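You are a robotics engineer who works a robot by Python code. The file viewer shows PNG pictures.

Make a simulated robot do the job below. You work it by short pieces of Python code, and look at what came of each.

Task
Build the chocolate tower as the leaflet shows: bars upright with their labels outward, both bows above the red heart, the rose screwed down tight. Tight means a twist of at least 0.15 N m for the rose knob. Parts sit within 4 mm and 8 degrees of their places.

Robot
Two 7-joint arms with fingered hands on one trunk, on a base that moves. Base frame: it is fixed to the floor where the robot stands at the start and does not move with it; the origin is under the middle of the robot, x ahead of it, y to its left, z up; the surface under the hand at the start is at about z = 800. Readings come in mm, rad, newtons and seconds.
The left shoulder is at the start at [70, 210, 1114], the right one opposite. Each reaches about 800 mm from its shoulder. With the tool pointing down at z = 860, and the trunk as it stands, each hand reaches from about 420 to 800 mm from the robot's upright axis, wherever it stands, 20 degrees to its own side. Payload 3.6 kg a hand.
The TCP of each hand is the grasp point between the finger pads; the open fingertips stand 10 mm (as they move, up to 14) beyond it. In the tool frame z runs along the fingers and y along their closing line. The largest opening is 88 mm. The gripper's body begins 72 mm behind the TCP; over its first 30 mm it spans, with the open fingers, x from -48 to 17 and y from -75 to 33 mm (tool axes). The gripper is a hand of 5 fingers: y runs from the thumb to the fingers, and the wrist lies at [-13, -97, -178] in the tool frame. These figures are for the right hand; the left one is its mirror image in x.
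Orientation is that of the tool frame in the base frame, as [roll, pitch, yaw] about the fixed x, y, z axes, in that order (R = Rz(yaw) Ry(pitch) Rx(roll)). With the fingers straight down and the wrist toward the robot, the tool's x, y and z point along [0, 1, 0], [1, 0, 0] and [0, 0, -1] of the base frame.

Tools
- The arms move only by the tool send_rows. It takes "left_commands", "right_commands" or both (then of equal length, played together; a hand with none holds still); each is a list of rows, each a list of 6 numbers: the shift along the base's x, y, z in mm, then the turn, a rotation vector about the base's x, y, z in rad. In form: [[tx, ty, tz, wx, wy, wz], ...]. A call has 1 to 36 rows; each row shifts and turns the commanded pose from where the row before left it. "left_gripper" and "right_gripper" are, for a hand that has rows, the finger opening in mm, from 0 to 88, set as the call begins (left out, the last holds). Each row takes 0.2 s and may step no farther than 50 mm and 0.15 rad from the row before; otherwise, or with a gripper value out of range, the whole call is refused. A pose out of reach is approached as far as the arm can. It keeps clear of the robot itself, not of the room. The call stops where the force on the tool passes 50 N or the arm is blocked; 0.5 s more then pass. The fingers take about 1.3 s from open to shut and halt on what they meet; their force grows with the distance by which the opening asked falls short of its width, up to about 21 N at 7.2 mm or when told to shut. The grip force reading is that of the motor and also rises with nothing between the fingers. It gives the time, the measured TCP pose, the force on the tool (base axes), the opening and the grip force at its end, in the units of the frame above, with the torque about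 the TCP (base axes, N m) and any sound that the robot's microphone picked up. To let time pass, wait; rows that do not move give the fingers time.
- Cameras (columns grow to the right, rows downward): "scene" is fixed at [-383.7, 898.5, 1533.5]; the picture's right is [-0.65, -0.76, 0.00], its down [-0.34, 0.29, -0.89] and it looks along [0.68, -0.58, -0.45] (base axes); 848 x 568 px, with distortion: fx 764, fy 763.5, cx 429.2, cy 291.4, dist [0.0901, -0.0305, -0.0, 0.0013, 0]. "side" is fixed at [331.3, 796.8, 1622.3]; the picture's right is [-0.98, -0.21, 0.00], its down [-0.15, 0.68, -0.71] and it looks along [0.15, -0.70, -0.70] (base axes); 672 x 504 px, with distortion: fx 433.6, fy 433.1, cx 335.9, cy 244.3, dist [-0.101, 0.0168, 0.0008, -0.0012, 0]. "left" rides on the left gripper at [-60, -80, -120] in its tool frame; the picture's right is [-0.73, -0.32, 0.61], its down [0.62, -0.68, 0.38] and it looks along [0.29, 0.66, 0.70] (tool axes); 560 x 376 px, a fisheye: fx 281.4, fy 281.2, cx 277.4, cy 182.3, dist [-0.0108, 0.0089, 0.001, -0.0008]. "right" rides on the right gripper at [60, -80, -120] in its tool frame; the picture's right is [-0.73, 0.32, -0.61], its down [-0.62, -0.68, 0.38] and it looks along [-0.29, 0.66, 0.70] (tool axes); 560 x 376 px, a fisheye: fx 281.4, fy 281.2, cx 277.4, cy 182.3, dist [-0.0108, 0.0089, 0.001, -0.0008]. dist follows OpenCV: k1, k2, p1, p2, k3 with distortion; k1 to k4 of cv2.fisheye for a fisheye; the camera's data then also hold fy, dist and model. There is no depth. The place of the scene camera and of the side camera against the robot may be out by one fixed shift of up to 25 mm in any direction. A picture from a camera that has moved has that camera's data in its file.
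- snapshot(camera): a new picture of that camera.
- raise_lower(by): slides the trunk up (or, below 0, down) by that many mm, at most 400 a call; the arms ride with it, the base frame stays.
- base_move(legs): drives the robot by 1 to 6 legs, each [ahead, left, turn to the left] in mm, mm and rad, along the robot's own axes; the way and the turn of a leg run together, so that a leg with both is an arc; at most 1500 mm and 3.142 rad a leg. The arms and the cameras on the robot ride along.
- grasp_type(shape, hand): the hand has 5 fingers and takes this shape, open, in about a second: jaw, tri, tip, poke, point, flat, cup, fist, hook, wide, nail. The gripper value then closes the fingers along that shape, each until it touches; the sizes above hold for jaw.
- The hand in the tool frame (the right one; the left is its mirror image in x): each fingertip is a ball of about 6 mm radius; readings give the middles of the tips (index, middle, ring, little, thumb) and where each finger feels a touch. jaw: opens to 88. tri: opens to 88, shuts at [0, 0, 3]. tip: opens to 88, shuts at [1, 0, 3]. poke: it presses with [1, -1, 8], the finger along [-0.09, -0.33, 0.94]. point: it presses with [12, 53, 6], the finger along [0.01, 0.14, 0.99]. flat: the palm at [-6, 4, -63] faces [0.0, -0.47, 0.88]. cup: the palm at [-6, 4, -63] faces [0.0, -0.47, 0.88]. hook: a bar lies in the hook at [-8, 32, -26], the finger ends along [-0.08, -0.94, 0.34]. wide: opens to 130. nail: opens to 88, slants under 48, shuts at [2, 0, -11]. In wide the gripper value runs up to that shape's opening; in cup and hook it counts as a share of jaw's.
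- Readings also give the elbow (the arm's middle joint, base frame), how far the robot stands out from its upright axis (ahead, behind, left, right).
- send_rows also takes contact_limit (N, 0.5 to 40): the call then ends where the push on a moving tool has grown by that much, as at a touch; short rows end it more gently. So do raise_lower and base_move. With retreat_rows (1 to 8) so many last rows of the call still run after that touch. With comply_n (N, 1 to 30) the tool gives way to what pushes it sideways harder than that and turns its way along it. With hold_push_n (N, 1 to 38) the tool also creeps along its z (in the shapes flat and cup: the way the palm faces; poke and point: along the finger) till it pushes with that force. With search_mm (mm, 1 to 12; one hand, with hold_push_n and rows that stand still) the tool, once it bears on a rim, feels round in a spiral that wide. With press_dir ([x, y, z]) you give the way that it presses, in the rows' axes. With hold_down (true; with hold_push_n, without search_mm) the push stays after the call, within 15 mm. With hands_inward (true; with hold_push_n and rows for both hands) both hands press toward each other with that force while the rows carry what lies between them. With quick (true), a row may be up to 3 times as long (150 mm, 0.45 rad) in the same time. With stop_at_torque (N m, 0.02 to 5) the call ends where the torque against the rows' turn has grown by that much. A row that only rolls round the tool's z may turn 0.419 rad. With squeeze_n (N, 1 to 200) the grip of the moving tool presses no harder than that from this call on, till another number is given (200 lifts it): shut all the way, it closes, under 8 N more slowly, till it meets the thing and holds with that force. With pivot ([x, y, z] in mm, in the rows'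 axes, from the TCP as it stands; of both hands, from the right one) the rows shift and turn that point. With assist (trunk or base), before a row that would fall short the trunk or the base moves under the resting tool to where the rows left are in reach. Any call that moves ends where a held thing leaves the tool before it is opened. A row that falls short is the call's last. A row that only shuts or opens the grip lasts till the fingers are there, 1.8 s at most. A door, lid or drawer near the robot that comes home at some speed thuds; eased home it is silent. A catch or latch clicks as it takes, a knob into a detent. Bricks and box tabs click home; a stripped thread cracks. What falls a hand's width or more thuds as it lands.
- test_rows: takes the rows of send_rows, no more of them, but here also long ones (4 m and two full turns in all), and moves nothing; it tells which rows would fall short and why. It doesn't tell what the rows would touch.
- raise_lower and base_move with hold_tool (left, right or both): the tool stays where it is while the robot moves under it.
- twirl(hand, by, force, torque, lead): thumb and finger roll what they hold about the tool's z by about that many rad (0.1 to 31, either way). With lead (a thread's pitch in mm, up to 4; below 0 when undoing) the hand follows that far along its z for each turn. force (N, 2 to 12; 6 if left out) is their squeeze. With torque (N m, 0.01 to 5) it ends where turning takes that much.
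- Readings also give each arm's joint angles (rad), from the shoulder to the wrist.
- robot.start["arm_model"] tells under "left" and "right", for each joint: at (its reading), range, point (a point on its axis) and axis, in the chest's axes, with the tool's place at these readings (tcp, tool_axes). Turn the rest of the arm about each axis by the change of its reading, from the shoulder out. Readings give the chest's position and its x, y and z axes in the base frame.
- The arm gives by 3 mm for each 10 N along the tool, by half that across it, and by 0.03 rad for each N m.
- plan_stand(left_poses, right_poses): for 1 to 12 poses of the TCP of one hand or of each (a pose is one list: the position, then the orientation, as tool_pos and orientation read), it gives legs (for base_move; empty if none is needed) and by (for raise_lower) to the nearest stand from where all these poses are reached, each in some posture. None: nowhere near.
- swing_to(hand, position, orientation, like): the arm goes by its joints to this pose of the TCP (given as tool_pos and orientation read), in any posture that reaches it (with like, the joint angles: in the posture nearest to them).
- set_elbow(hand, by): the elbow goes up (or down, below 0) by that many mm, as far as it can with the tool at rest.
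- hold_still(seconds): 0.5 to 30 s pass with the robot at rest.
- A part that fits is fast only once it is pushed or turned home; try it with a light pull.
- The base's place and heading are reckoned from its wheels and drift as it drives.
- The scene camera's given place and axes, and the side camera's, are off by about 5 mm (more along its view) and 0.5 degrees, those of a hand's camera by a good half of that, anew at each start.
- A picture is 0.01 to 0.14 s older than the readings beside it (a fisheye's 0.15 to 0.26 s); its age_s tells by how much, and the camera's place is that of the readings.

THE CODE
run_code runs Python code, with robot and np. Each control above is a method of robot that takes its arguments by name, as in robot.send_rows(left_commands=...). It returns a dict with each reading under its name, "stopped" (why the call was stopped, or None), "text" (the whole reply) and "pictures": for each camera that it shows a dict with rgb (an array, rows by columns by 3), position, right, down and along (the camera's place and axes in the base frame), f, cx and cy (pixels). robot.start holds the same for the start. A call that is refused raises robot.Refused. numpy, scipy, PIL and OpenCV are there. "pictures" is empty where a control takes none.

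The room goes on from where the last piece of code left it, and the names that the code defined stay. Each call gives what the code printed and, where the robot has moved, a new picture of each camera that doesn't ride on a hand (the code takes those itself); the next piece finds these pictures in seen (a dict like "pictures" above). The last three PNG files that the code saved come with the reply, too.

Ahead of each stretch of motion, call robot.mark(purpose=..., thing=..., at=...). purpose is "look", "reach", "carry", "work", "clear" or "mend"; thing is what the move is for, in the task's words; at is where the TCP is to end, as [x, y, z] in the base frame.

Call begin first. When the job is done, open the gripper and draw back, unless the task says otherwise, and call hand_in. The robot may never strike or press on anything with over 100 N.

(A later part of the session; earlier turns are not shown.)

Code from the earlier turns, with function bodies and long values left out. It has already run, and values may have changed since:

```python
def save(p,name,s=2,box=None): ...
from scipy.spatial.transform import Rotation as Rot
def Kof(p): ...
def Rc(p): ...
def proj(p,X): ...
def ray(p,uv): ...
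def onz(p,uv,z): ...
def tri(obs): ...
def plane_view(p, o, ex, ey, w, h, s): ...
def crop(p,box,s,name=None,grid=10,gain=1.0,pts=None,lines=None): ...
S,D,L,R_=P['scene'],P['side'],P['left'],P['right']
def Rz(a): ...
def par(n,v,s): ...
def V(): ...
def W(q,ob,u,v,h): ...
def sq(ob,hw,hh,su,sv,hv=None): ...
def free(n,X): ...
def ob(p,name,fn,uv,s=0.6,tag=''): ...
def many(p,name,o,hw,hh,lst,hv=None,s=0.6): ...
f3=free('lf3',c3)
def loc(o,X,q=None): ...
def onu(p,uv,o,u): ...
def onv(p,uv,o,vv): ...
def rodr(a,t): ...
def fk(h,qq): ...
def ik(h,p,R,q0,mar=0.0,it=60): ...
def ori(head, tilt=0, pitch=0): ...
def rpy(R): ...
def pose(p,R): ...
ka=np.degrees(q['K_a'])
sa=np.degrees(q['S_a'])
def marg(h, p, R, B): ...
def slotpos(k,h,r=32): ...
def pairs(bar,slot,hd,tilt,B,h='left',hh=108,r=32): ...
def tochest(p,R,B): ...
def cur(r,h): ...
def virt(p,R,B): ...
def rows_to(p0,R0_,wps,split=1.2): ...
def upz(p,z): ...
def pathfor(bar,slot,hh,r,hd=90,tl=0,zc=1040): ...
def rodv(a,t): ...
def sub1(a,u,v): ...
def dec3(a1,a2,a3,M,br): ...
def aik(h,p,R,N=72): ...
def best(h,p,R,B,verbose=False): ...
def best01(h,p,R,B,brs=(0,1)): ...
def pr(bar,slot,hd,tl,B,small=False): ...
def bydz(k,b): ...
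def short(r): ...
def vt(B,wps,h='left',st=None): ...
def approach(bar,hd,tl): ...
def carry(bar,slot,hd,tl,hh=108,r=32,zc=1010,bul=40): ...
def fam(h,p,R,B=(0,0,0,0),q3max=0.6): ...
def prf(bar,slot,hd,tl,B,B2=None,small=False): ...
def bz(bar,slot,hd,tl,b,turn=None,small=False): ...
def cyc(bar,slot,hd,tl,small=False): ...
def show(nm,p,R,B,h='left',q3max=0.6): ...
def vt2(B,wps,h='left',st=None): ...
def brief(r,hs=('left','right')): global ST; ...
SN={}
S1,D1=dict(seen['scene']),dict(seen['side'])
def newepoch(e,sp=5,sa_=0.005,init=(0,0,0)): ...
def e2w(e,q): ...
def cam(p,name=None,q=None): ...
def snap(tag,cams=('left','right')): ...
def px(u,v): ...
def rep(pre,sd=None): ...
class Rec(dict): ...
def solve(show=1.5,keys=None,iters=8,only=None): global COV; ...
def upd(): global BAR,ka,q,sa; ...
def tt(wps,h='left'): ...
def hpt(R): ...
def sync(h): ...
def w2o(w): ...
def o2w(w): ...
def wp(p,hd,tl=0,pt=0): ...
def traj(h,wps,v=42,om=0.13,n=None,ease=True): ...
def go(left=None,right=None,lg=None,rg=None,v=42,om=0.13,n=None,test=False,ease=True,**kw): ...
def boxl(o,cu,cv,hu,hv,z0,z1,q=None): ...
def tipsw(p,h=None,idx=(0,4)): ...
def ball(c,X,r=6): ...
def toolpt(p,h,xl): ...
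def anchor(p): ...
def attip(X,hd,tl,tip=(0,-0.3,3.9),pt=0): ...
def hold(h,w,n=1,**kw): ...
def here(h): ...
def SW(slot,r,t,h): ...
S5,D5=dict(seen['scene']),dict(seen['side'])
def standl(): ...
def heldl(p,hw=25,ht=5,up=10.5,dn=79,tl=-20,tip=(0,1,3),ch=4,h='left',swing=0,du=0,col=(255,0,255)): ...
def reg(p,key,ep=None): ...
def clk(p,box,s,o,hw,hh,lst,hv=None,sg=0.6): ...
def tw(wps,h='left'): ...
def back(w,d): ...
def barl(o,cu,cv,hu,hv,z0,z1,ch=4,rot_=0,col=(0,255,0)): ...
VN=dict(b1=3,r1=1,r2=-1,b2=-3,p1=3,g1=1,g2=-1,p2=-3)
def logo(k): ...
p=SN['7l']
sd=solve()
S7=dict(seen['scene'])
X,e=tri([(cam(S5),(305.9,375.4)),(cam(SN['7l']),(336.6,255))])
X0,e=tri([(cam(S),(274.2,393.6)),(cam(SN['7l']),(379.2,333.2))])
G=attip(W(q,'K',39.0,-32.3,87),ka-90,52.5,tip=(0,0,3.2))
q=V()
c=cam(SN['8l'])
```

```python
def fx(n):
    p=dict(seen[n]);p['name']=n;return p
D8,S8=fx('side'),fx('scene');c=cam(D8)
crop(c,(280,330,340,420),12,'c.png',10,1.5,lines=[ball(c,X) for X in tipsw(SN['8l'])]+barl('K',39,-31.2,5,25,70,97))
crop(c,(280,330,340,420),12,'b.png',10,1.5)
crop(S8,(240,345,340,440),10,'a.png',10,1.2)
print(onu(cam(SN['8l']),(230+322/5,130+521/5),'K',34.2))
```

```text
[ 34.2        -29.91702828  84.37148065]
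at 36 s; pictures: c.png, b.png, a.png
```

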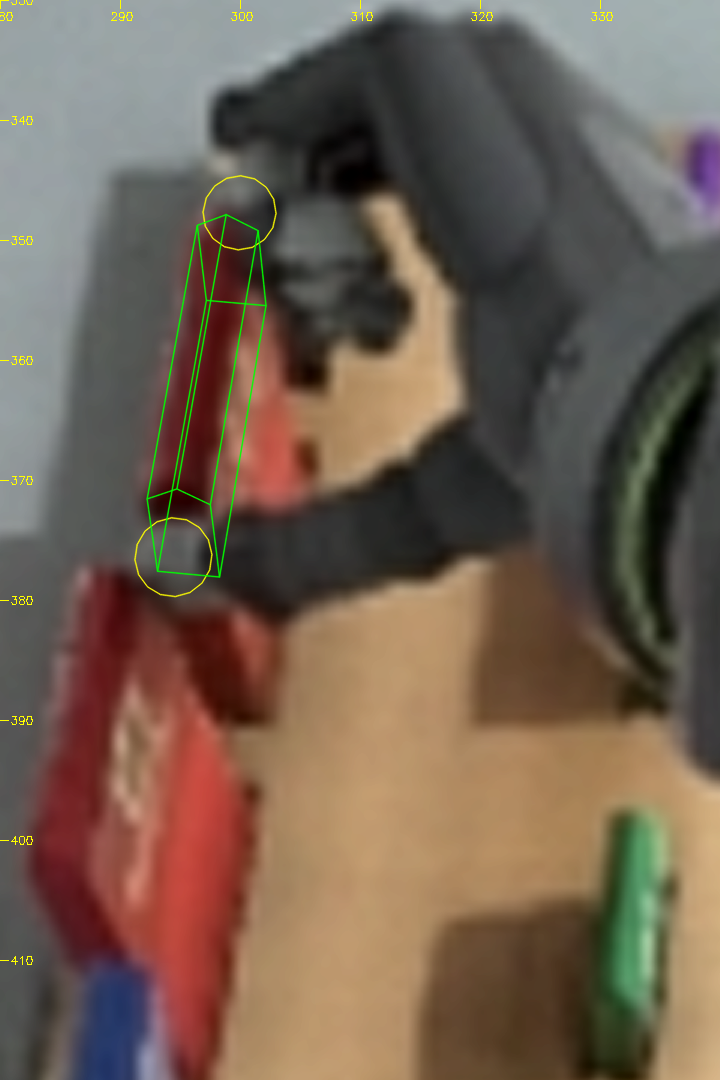

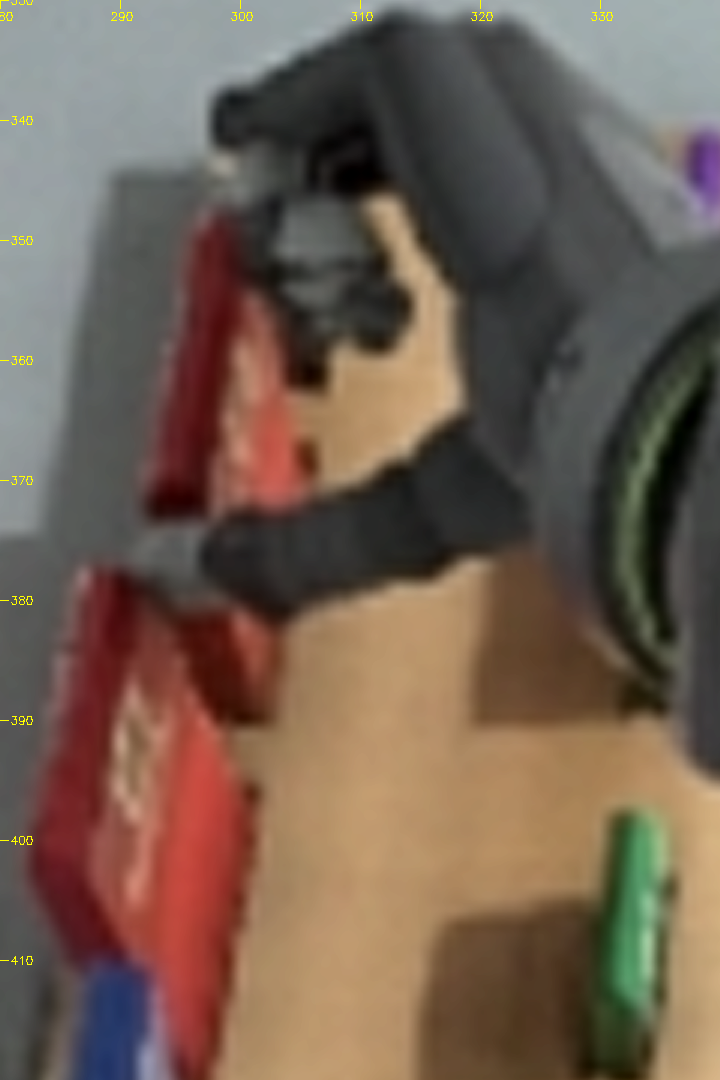

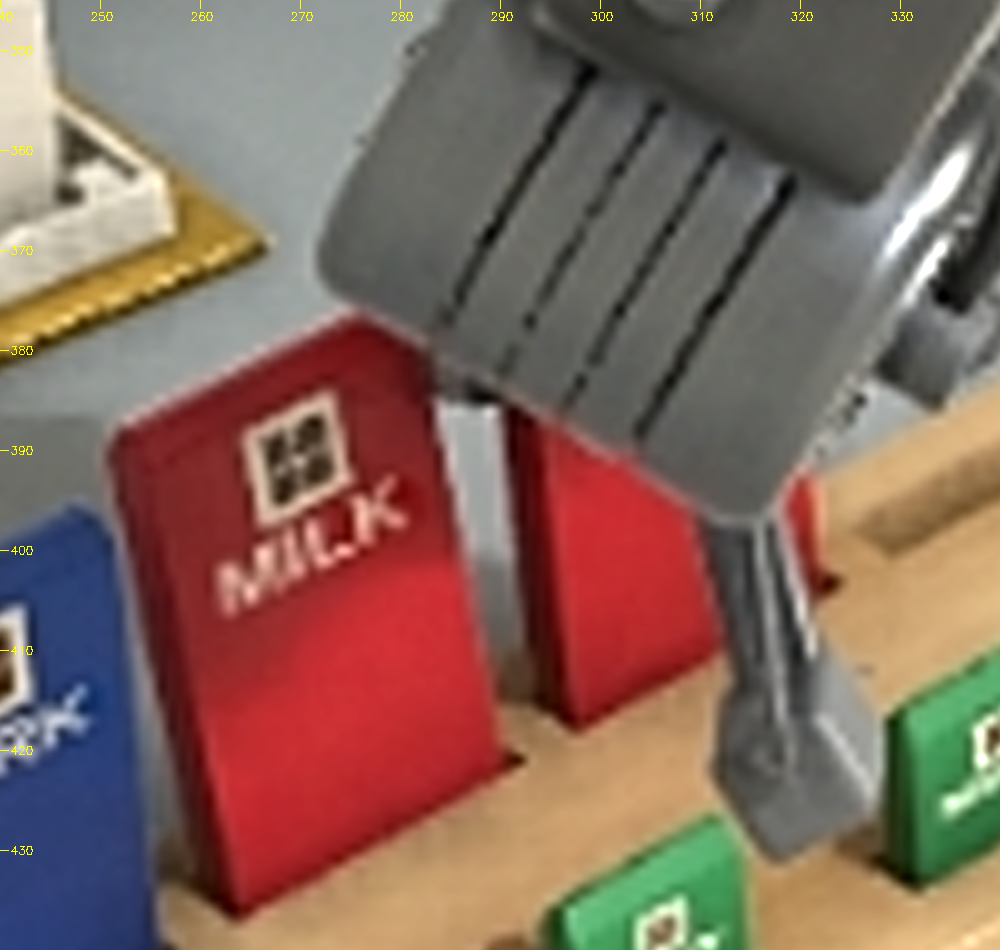

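```python
G2=here('left');G2[:3]+=Rz(q['K_a'])@np.array([0.6,0.3,0])
r=go(left=[G2],n=5,lg=0,squeeze_n=14)
snap('9',('left',));reg(SN['9l'],'9l');q=V()
crop(SN['9l'],(230,130,500,376),5,'b.png',10,1.3)
```

```text
stopped: None | t 39.0 base [139.1, -199.3, 0.001] chest [139.4, -198.2, 1334.8]
  left [492.1, 371.6, 891.2] [3.138, -0.924, 0.117] F [-0.5, 0.1, 0.0] M [-0.03, 0.04, 0.0] w 42.6 gf 13.9 q [0.812, 1.288, -2.197, 0.88, -2.346, -1.203, 2.567]
   > left_touch: [[0.2, 25.0, 3.3], -, -, -, [-0.6, -25.1, 3.1]]
   > left joints allow a turn about the tool's z of: [0.698, -0.698]
  err left [-0.8 -1.6 -0. ] [-0.07 -0.45 -0.1 ] tips [[-0.5, 26.9, 3.2], [0.1, -28.8, 2.5]]
at 39 s; pictures: scene, side, b.png
```

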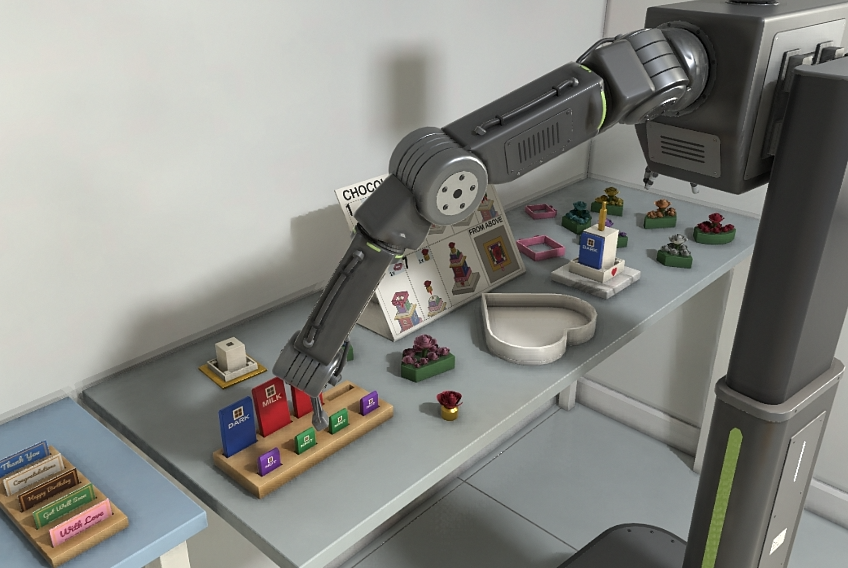

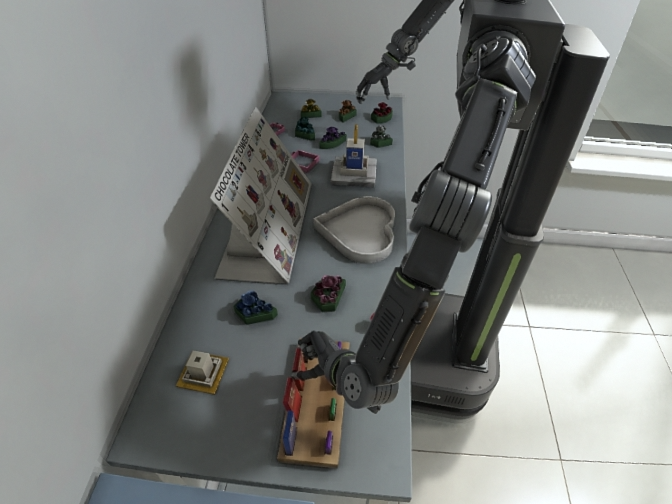

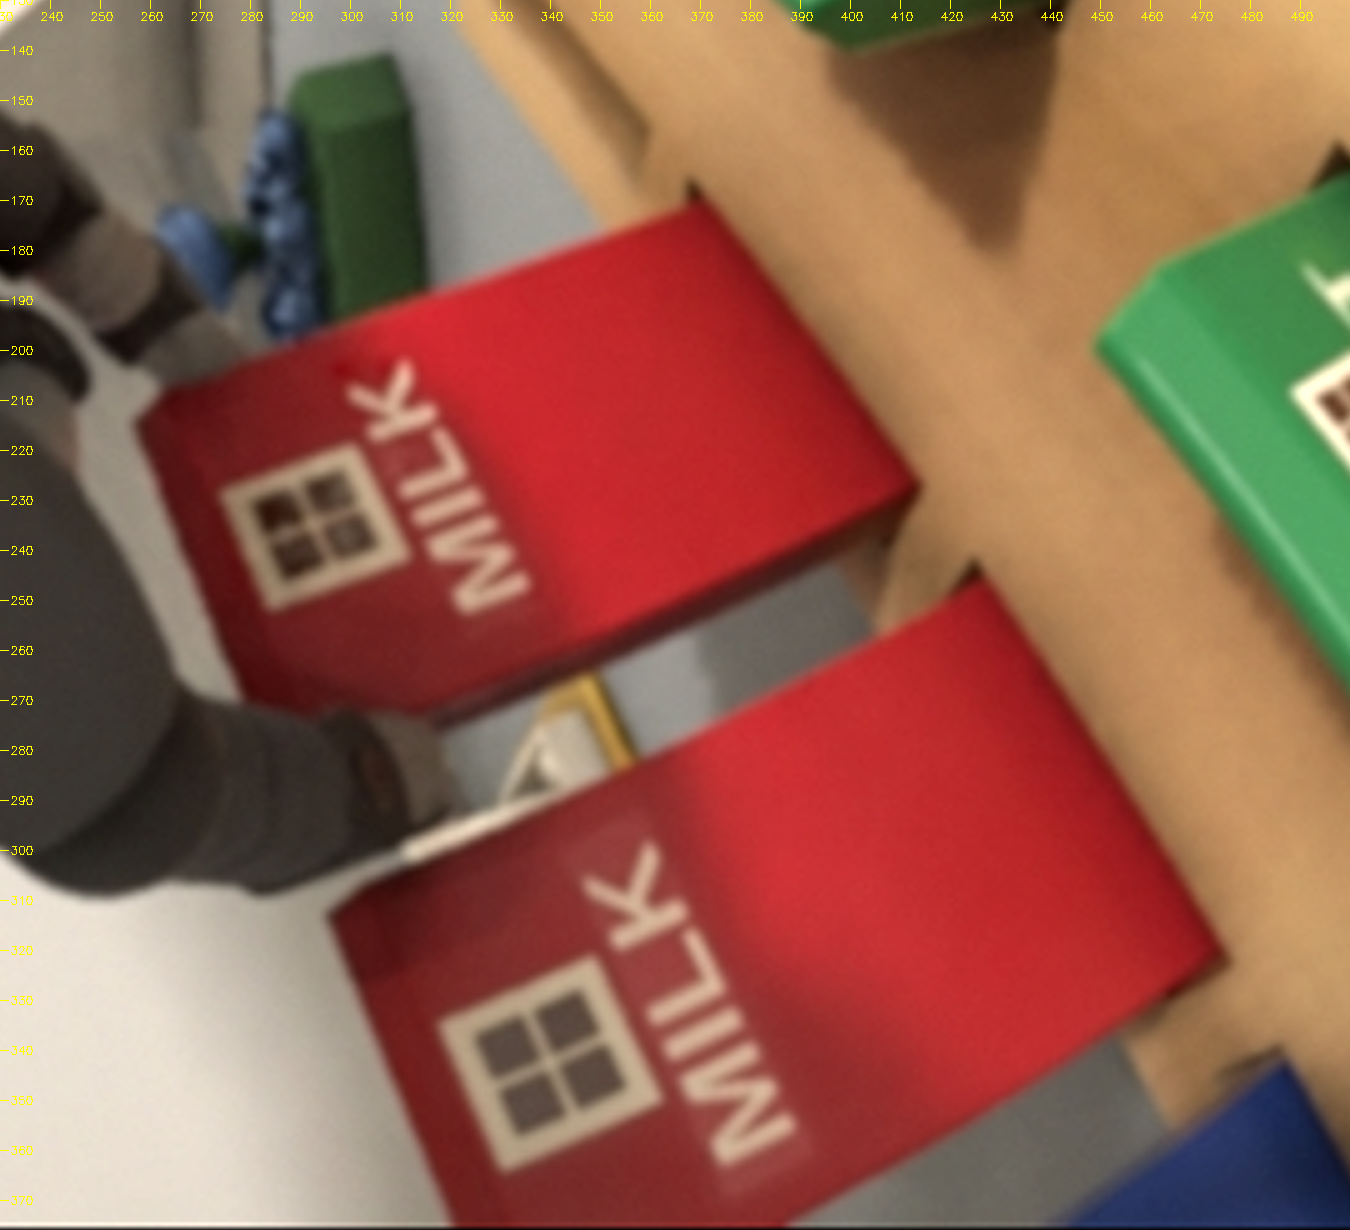

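```python
tipc=(0,0,3.1);g=here('left')
H=attip(SW('front',39,0,142),sa-90,56.5,tipc)
robot.mark(purpose='carry',thing='red bar to the front slot of the stand',at=SW('front',33,0,104).tolist())
path=[g+[1.5,0,28,0,0,0],g+[6,-25,85,0,2,0],wp((535,170,1005),ka-90,56),wp((535,-50,1005),ka-90,56),wp((472,-290,975),sa-90,56.5),H]
print(tw(path+[H-[-6,0,42,0,0,0]]))
r=go(left=path,v=40)
snap('10');reg(SN['10l'],'10l');q=V()
c=cam(SN['10l'])
Ls=heldl(SN['10l'],dn=83.5,tl=56.5,tip=tipc)
crop(c,(215,130,520,376),4.5,'a.png',10,1.3);crop(c,(215,130,520,376),4.5,'b.png',10,1.3,lines=standl()+Ls)
crop(cam(SN['2r'])|{'rgb':SN['10r']['rgb']},(60,0,200,150),8,'c.png',10,1.3,lines=Ls+standl())
```

```text
every row is in reach
stopped: None | t 45.0 base [139.1, -199.4, 0.001] chest [139.3, -201.3, 1336.2]
  left [480.8, -392.3, 946.1] [-3.136, -0.985, 0.117] F [-0.5, -0.5, -0.7] M [0.02, 0.0, 0.02] w 41.7 gf 14.3 q [0.464, -0.007, -1.634, 1.669, -0.567, -1.147, 0.072]
   > left_touch: [[-0.2, 25.3, 3.5], -, -, -, [0.3, -25.1, 3.0]]
   > left joints allow a turn about the tool's z of: [1.396, -0.698]
  err left [ 1.6 -0.3  0.1] [0.17 0.08 0.28] tips [[-0.5, 26.9, 3.2], [0.1, -28.8, 2.5]]
at 45 s; pictures: scene, side, a.png, b.png, c.png
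```

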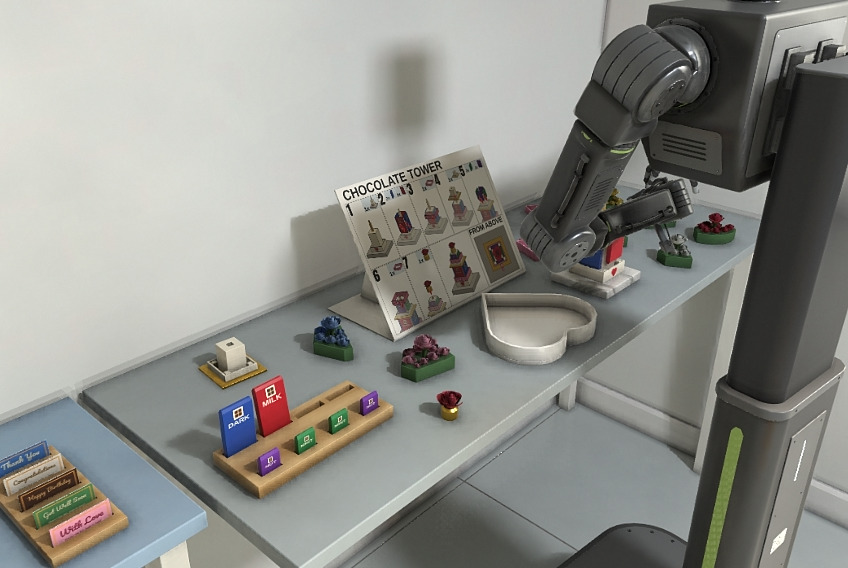

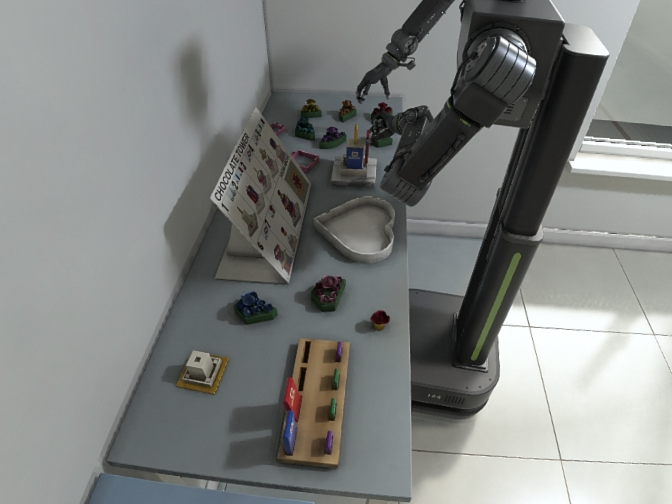

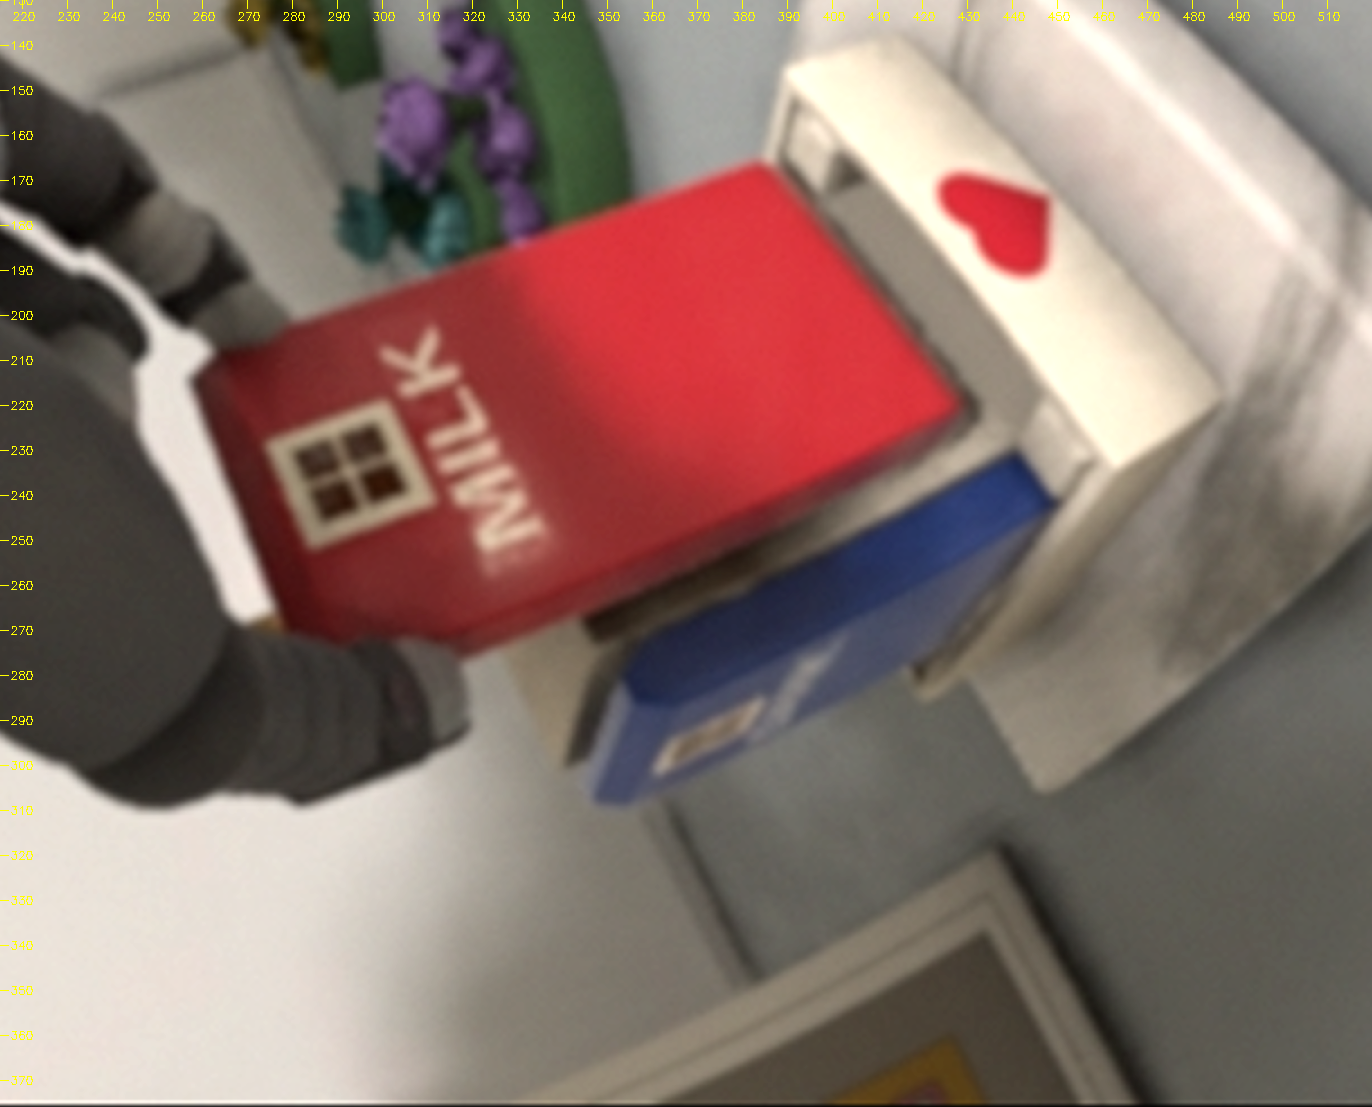

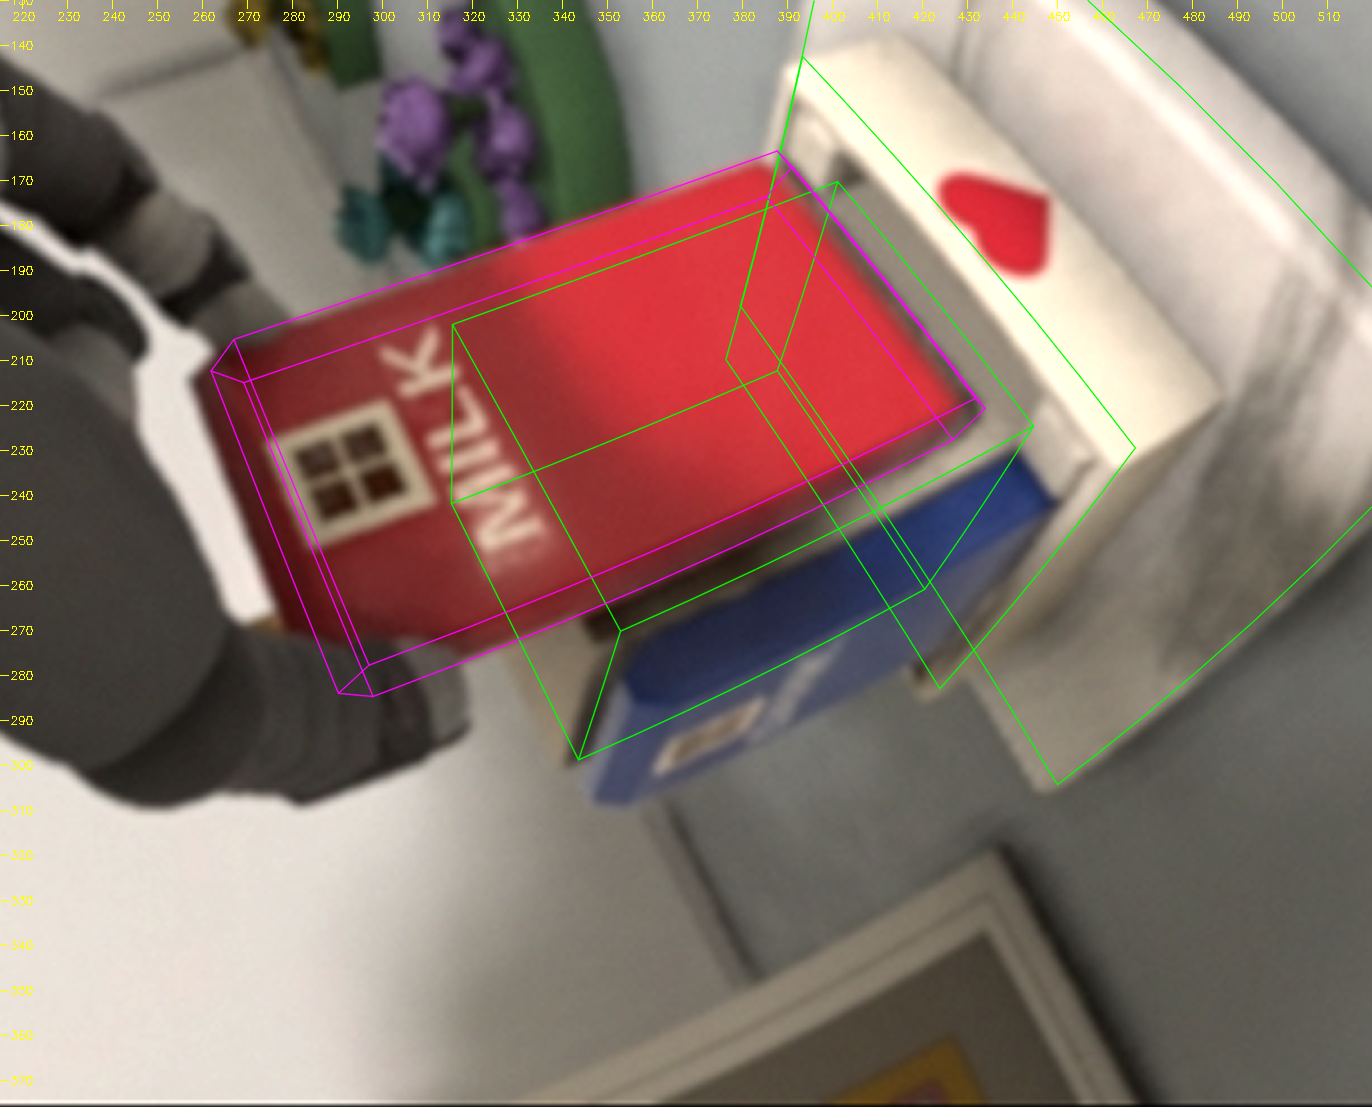

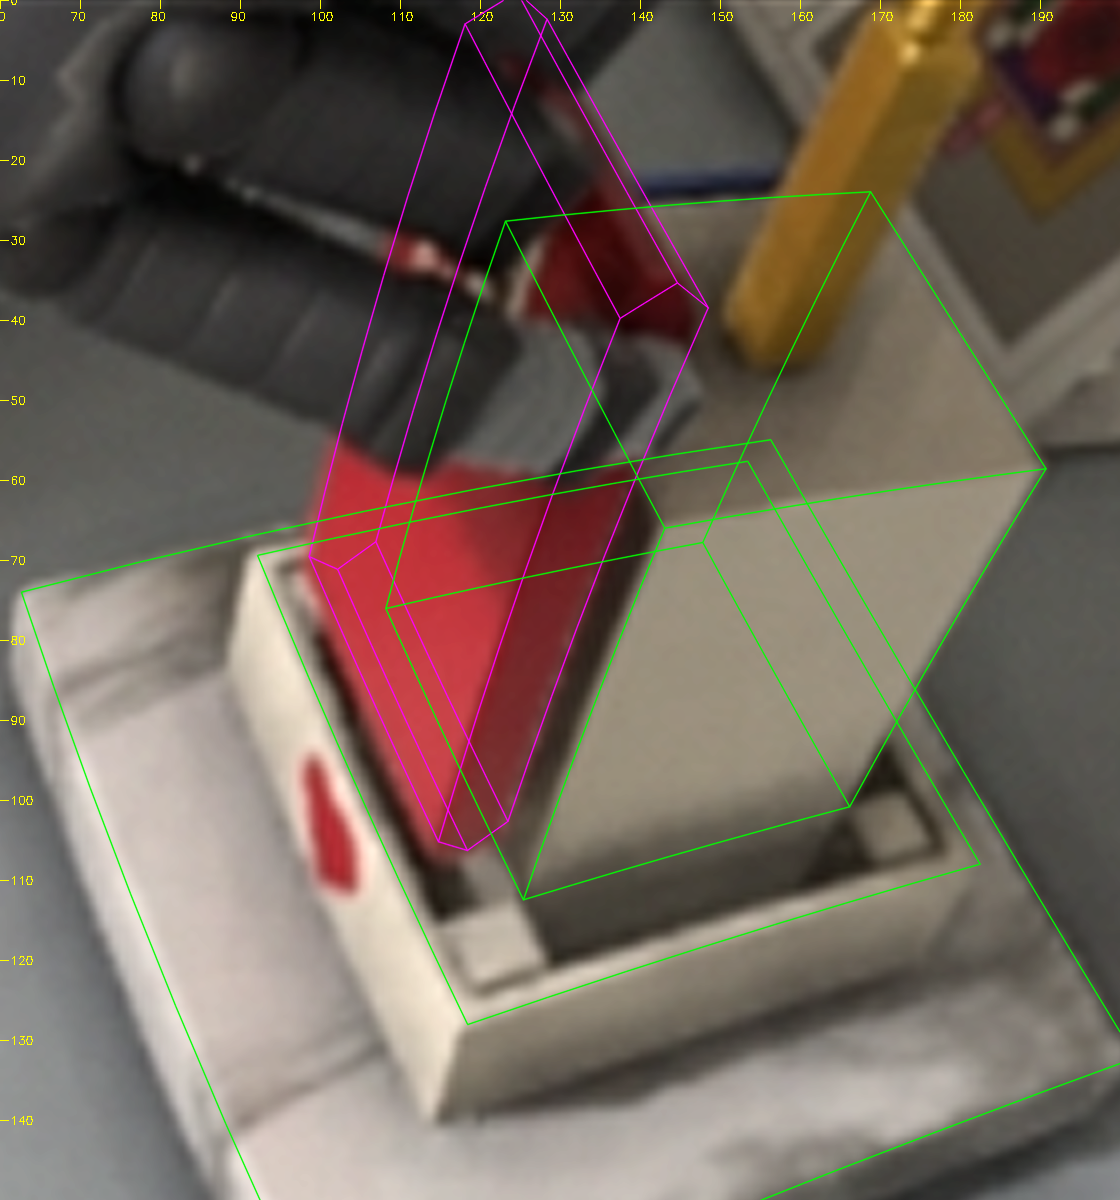

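```python
def heldm(n,tl,tip):
    for i in range(3): par(f'{n}p{i}',tip[i],1.5 if i!=1 else .5); par(f'{n}r{i}',0,[.01,.06,.015][i])
    HB[n]=rodr([0,1,0],np.radians(-tl))
HB={}
def hloc(n,q,x):
    return np.array([q[f'{n}p{i}'] for i in range(3)])+HB[n]@Rot.from_rotvec([q[f'{n}r{i}'] for i in range(3)]).as_matrix()@np.asarray(x,float)
def hpt_(n,pic,x): return toolpt(pic,pic['name'],lambda q:hloc(n,q,x))
def hclk(n,pic,p,box,s,lst,sg=.7):
    for x,u,v in lst: ob(p,p['name'],hpt_(n,pic,x),(u/s+box[0],v/s+box[1]),sg,f'{n} {x}')
def hlines(n,pic,hw=25,ht=5,up=10.5,dn=83.5,ch=4,col=(255,0,255)):
    q=V();prof=[(0,-up),(ht,-up+ch),(ht,dn-ch),(0,dn),(-ht,dn-ch),(-ht,-up+ch),(0,-up)]
    f=lambda u,v,z: hpt_(n,pic,(u,v,z))(q)
    return [([f(u,s*hw,z) for u,z in prof],col) for s in(1,-1)]+[([f(u,s*hw,z) for s in(1,-1)],col) for u,z in prof[:6]]
p=SN['10l'];bx=(215,130)
clk(p,bx,4.5,'S','w','wh',[(-1,-1,787,68),(-1,1,1118,468),(1,1,928,703)],sg=.8);clk(p,bx,4.5,'S','w','ph',[(-1,1,1224,400)],sg=.8)
clk(p,bx,4.5,'S','pl','ph',[(1,1,1043,795)],sg=.8);clk(p,bx,4.5,'S','c','ch',[(1,1,566,768)],sg=.8)
heldm('h2',56.5,tipc)
hclk('h2',p,p,bx,4.5,[((-5,25,79.5),762,160),((-5,-25,79.5),962,403),((-5,0,2.4),350,474),((0,25,-10.5),190,378)])
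pr_=SN['10r'];reg(pr_,'10r');bx=(60,0)
clk(pr_,bx,8,'S','c','ch',[(1,-1,1043,463),(-1,-1,660,520)]);clk(pr_,bx,8,'S','w','wh',[(-1,-1,462,1020),(-1,1,250,553)]);clk(pr_,bx,8,'S','w','ph',[(-1,-1,432,1122)]);clk(pr_,bx,8,'S','r','ch',[(-1,-1,757,366)])
hclk('h2',p,pr_,bx,8,[((-5,25,79.5),440,850),((-5,-25,79.5),303,560)],1)
sd=solve();upd();rep(('h2','10l','left_'),sd)
def hrep(n,pic,o='S',dn=83.5,hw=25):
    q=V()
    for nm,x in [('tip',(0,0,0)),('bot',(0,0,dn)),('bot+',(0,hw,dn)),('bot-',(0,-hw,dn))]: print(nm,loc(o,hpt_(n,pic,x)(q)).round(1),end=' ')
    print()
hrep('h2',p)
Ls=hlines('h2',p)
crop(cam(p),(215,130,520,376),4.5,'b.png',10,1.3,lines=standl()+Ls);crop(cam(pr_),(60,0,200,150),8,'c.png',10,1.3,lines=Ls+standl())
crop(cam(fx('side')),(335,115,395,195),12,'a.png',10,1.3,lines=Ls)
```

```text
resid 0r right S pl ph -1 1 [2.9 0.9]
  resid 10l left S w ph -1 1 [ 1.7 -1.6]
{'left_p0': (-0.5, 0.6), 'left_r0': (-0.001, 0.0018), 'left_p1': (-2.1, 0.5), 'left_r1': (0.0011, 0.0017), 'left_p2': (-0.2, 0.8), 'left_r2': (0.0011, 0.0017), '10l_p0': (-0.9, 0.8), '10l_r0': (-0.0002, 0.0017), '10l_p1': (-0.3, 0.7), '10l_r1': (-0.0006, 0.0017), '10l_p2': (-1.3, 0.7), '10l_r2': (0.0005, 0.0017), 'h2p0': (1.4, 0.6), 'h2r0': (-0.0, 0.0061), 'h2p1': (0.0, 0.4), 'h2r1': (0.0, 0.0109), 'h2p2': (1.9, 0.8), 'h2r2': (-0.0, 0.0107)}
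tip [-39.2  -0.7 141.6] bot [-38.1  -1.2  58.1] bot+ [-37.9 -26.2  58.3] bot- [-38.4  23.8  57.9]
at 45 s; pictures: b.png, c.png, a.png
```

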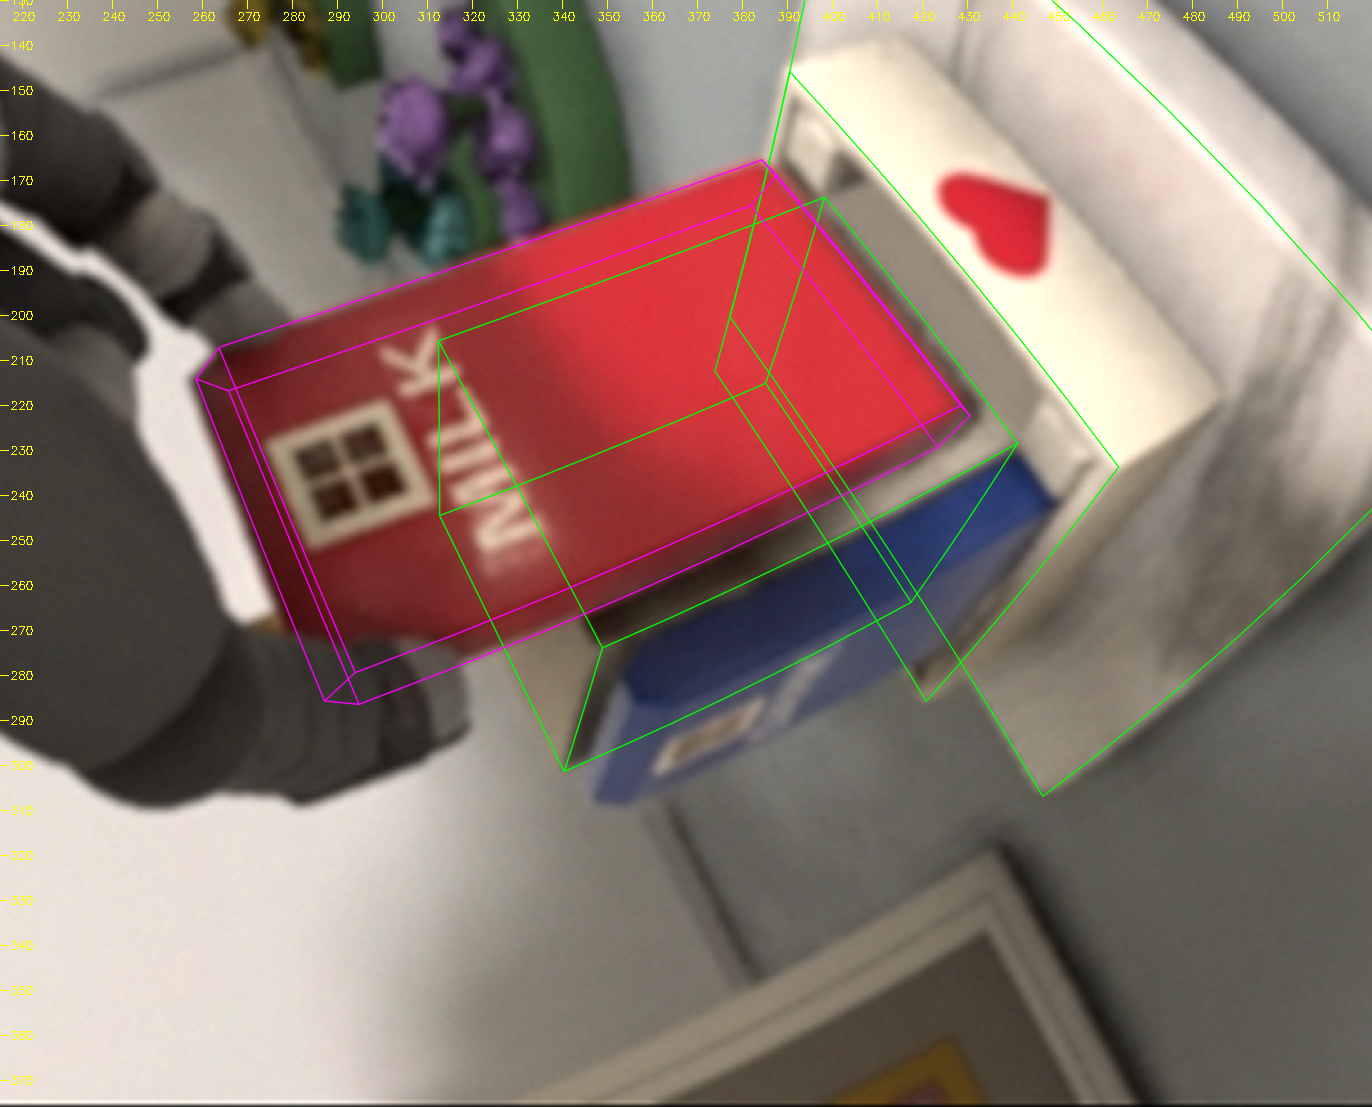

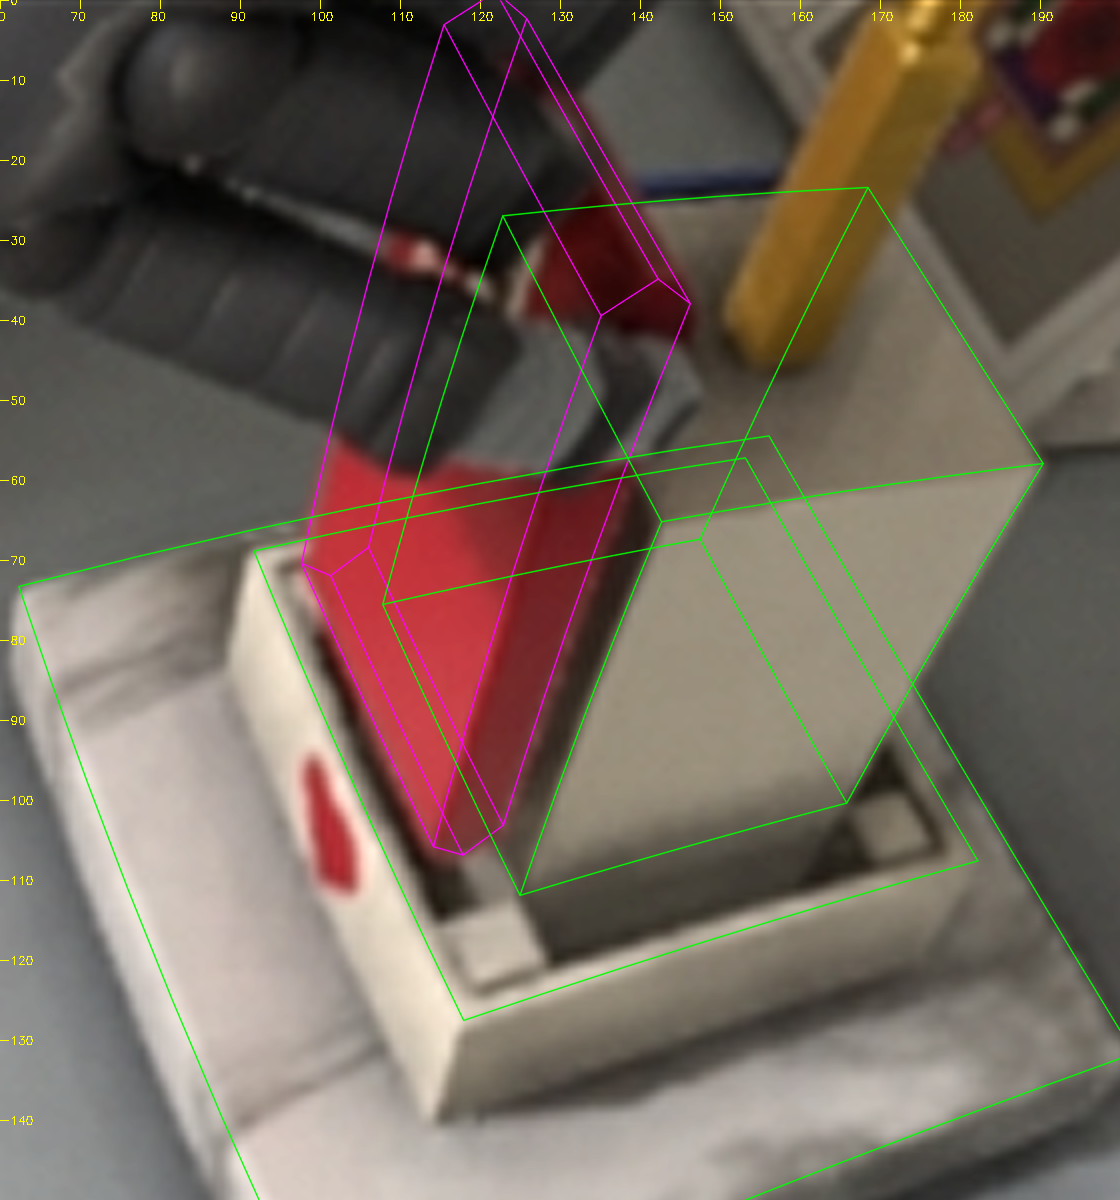

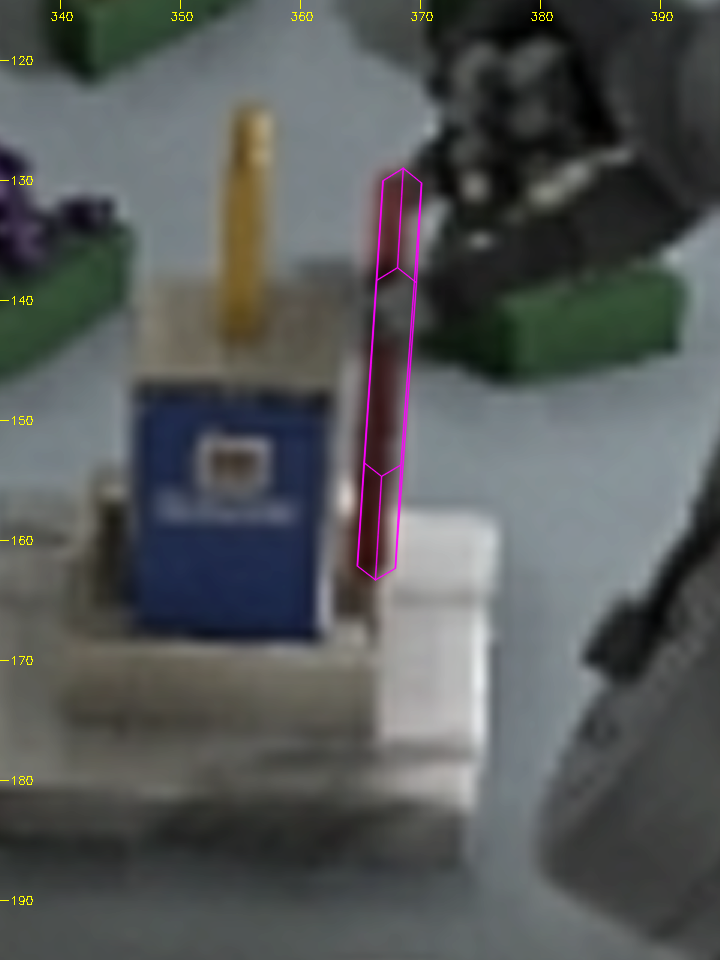

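```python
def dS(u,v,z): return np.r_[Rz(V()['S_a'])@np.array([u,v,z],float),0,0,0]
anchor(SN['10l']);g=here('left')
r=go(left=[g+dS(4.9,1.1,-5),g+dS(4.9,1.1,-20),g+dS(5.1,1.0,-41.5)],v=4,contact_limit=3)
snap('11');reg(SN['11l'],'11l');q=V()
hrep('h2',SN['11l'])
crop(SN['11l'],(215,100,520,376),4,'a.png',10,1.3);crop(SN['11r'],(60,0,200,150),8,'b.png',10,1.3)
```

```text
anchor shift [ 0.7  -0.59 -1.26  0.01 -0.11  0.32]
stopped: stopped in row 13 (left hand): the force on the tool changed by as much as was asked; the commanded pose now lies on the row's line, as far along as the tool got | t 48.4 base [139.1, -199.3, 0.001] chest [139.1, -201.1, 1335.8]
  left [483.7, -391.8, 906.6] [-3.138, -0.989, 0.119] F [0.1, 1.1, 3.1] M [-0.01, 0.0, -0.01] w 41.4 gf 13.8 q [0.447, -0.012, -1.66, 1.536, -0.632, -1.058, 0.176]
   > left_touch: [[0.0, 24.6, 3.1], -, -, -, [1.2, -25.2, 3.5]]
   > left joints allow a turn about the tool's z of: [1.222, -0.698]
   > stopped in row 13 (left hand): the force on the tool changed by as much as was asked; the commanded pose now lies on the row's line, as far along as the tool got
tip [-35.3  -0.3 103.5] bot [-33.9  -0.9  20. ] bot+ [-33.6 -25.9  20.2] bot- [-34.1  24.   19.8]
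at 48 s; pictures: scene, side, a.png, b.png
```

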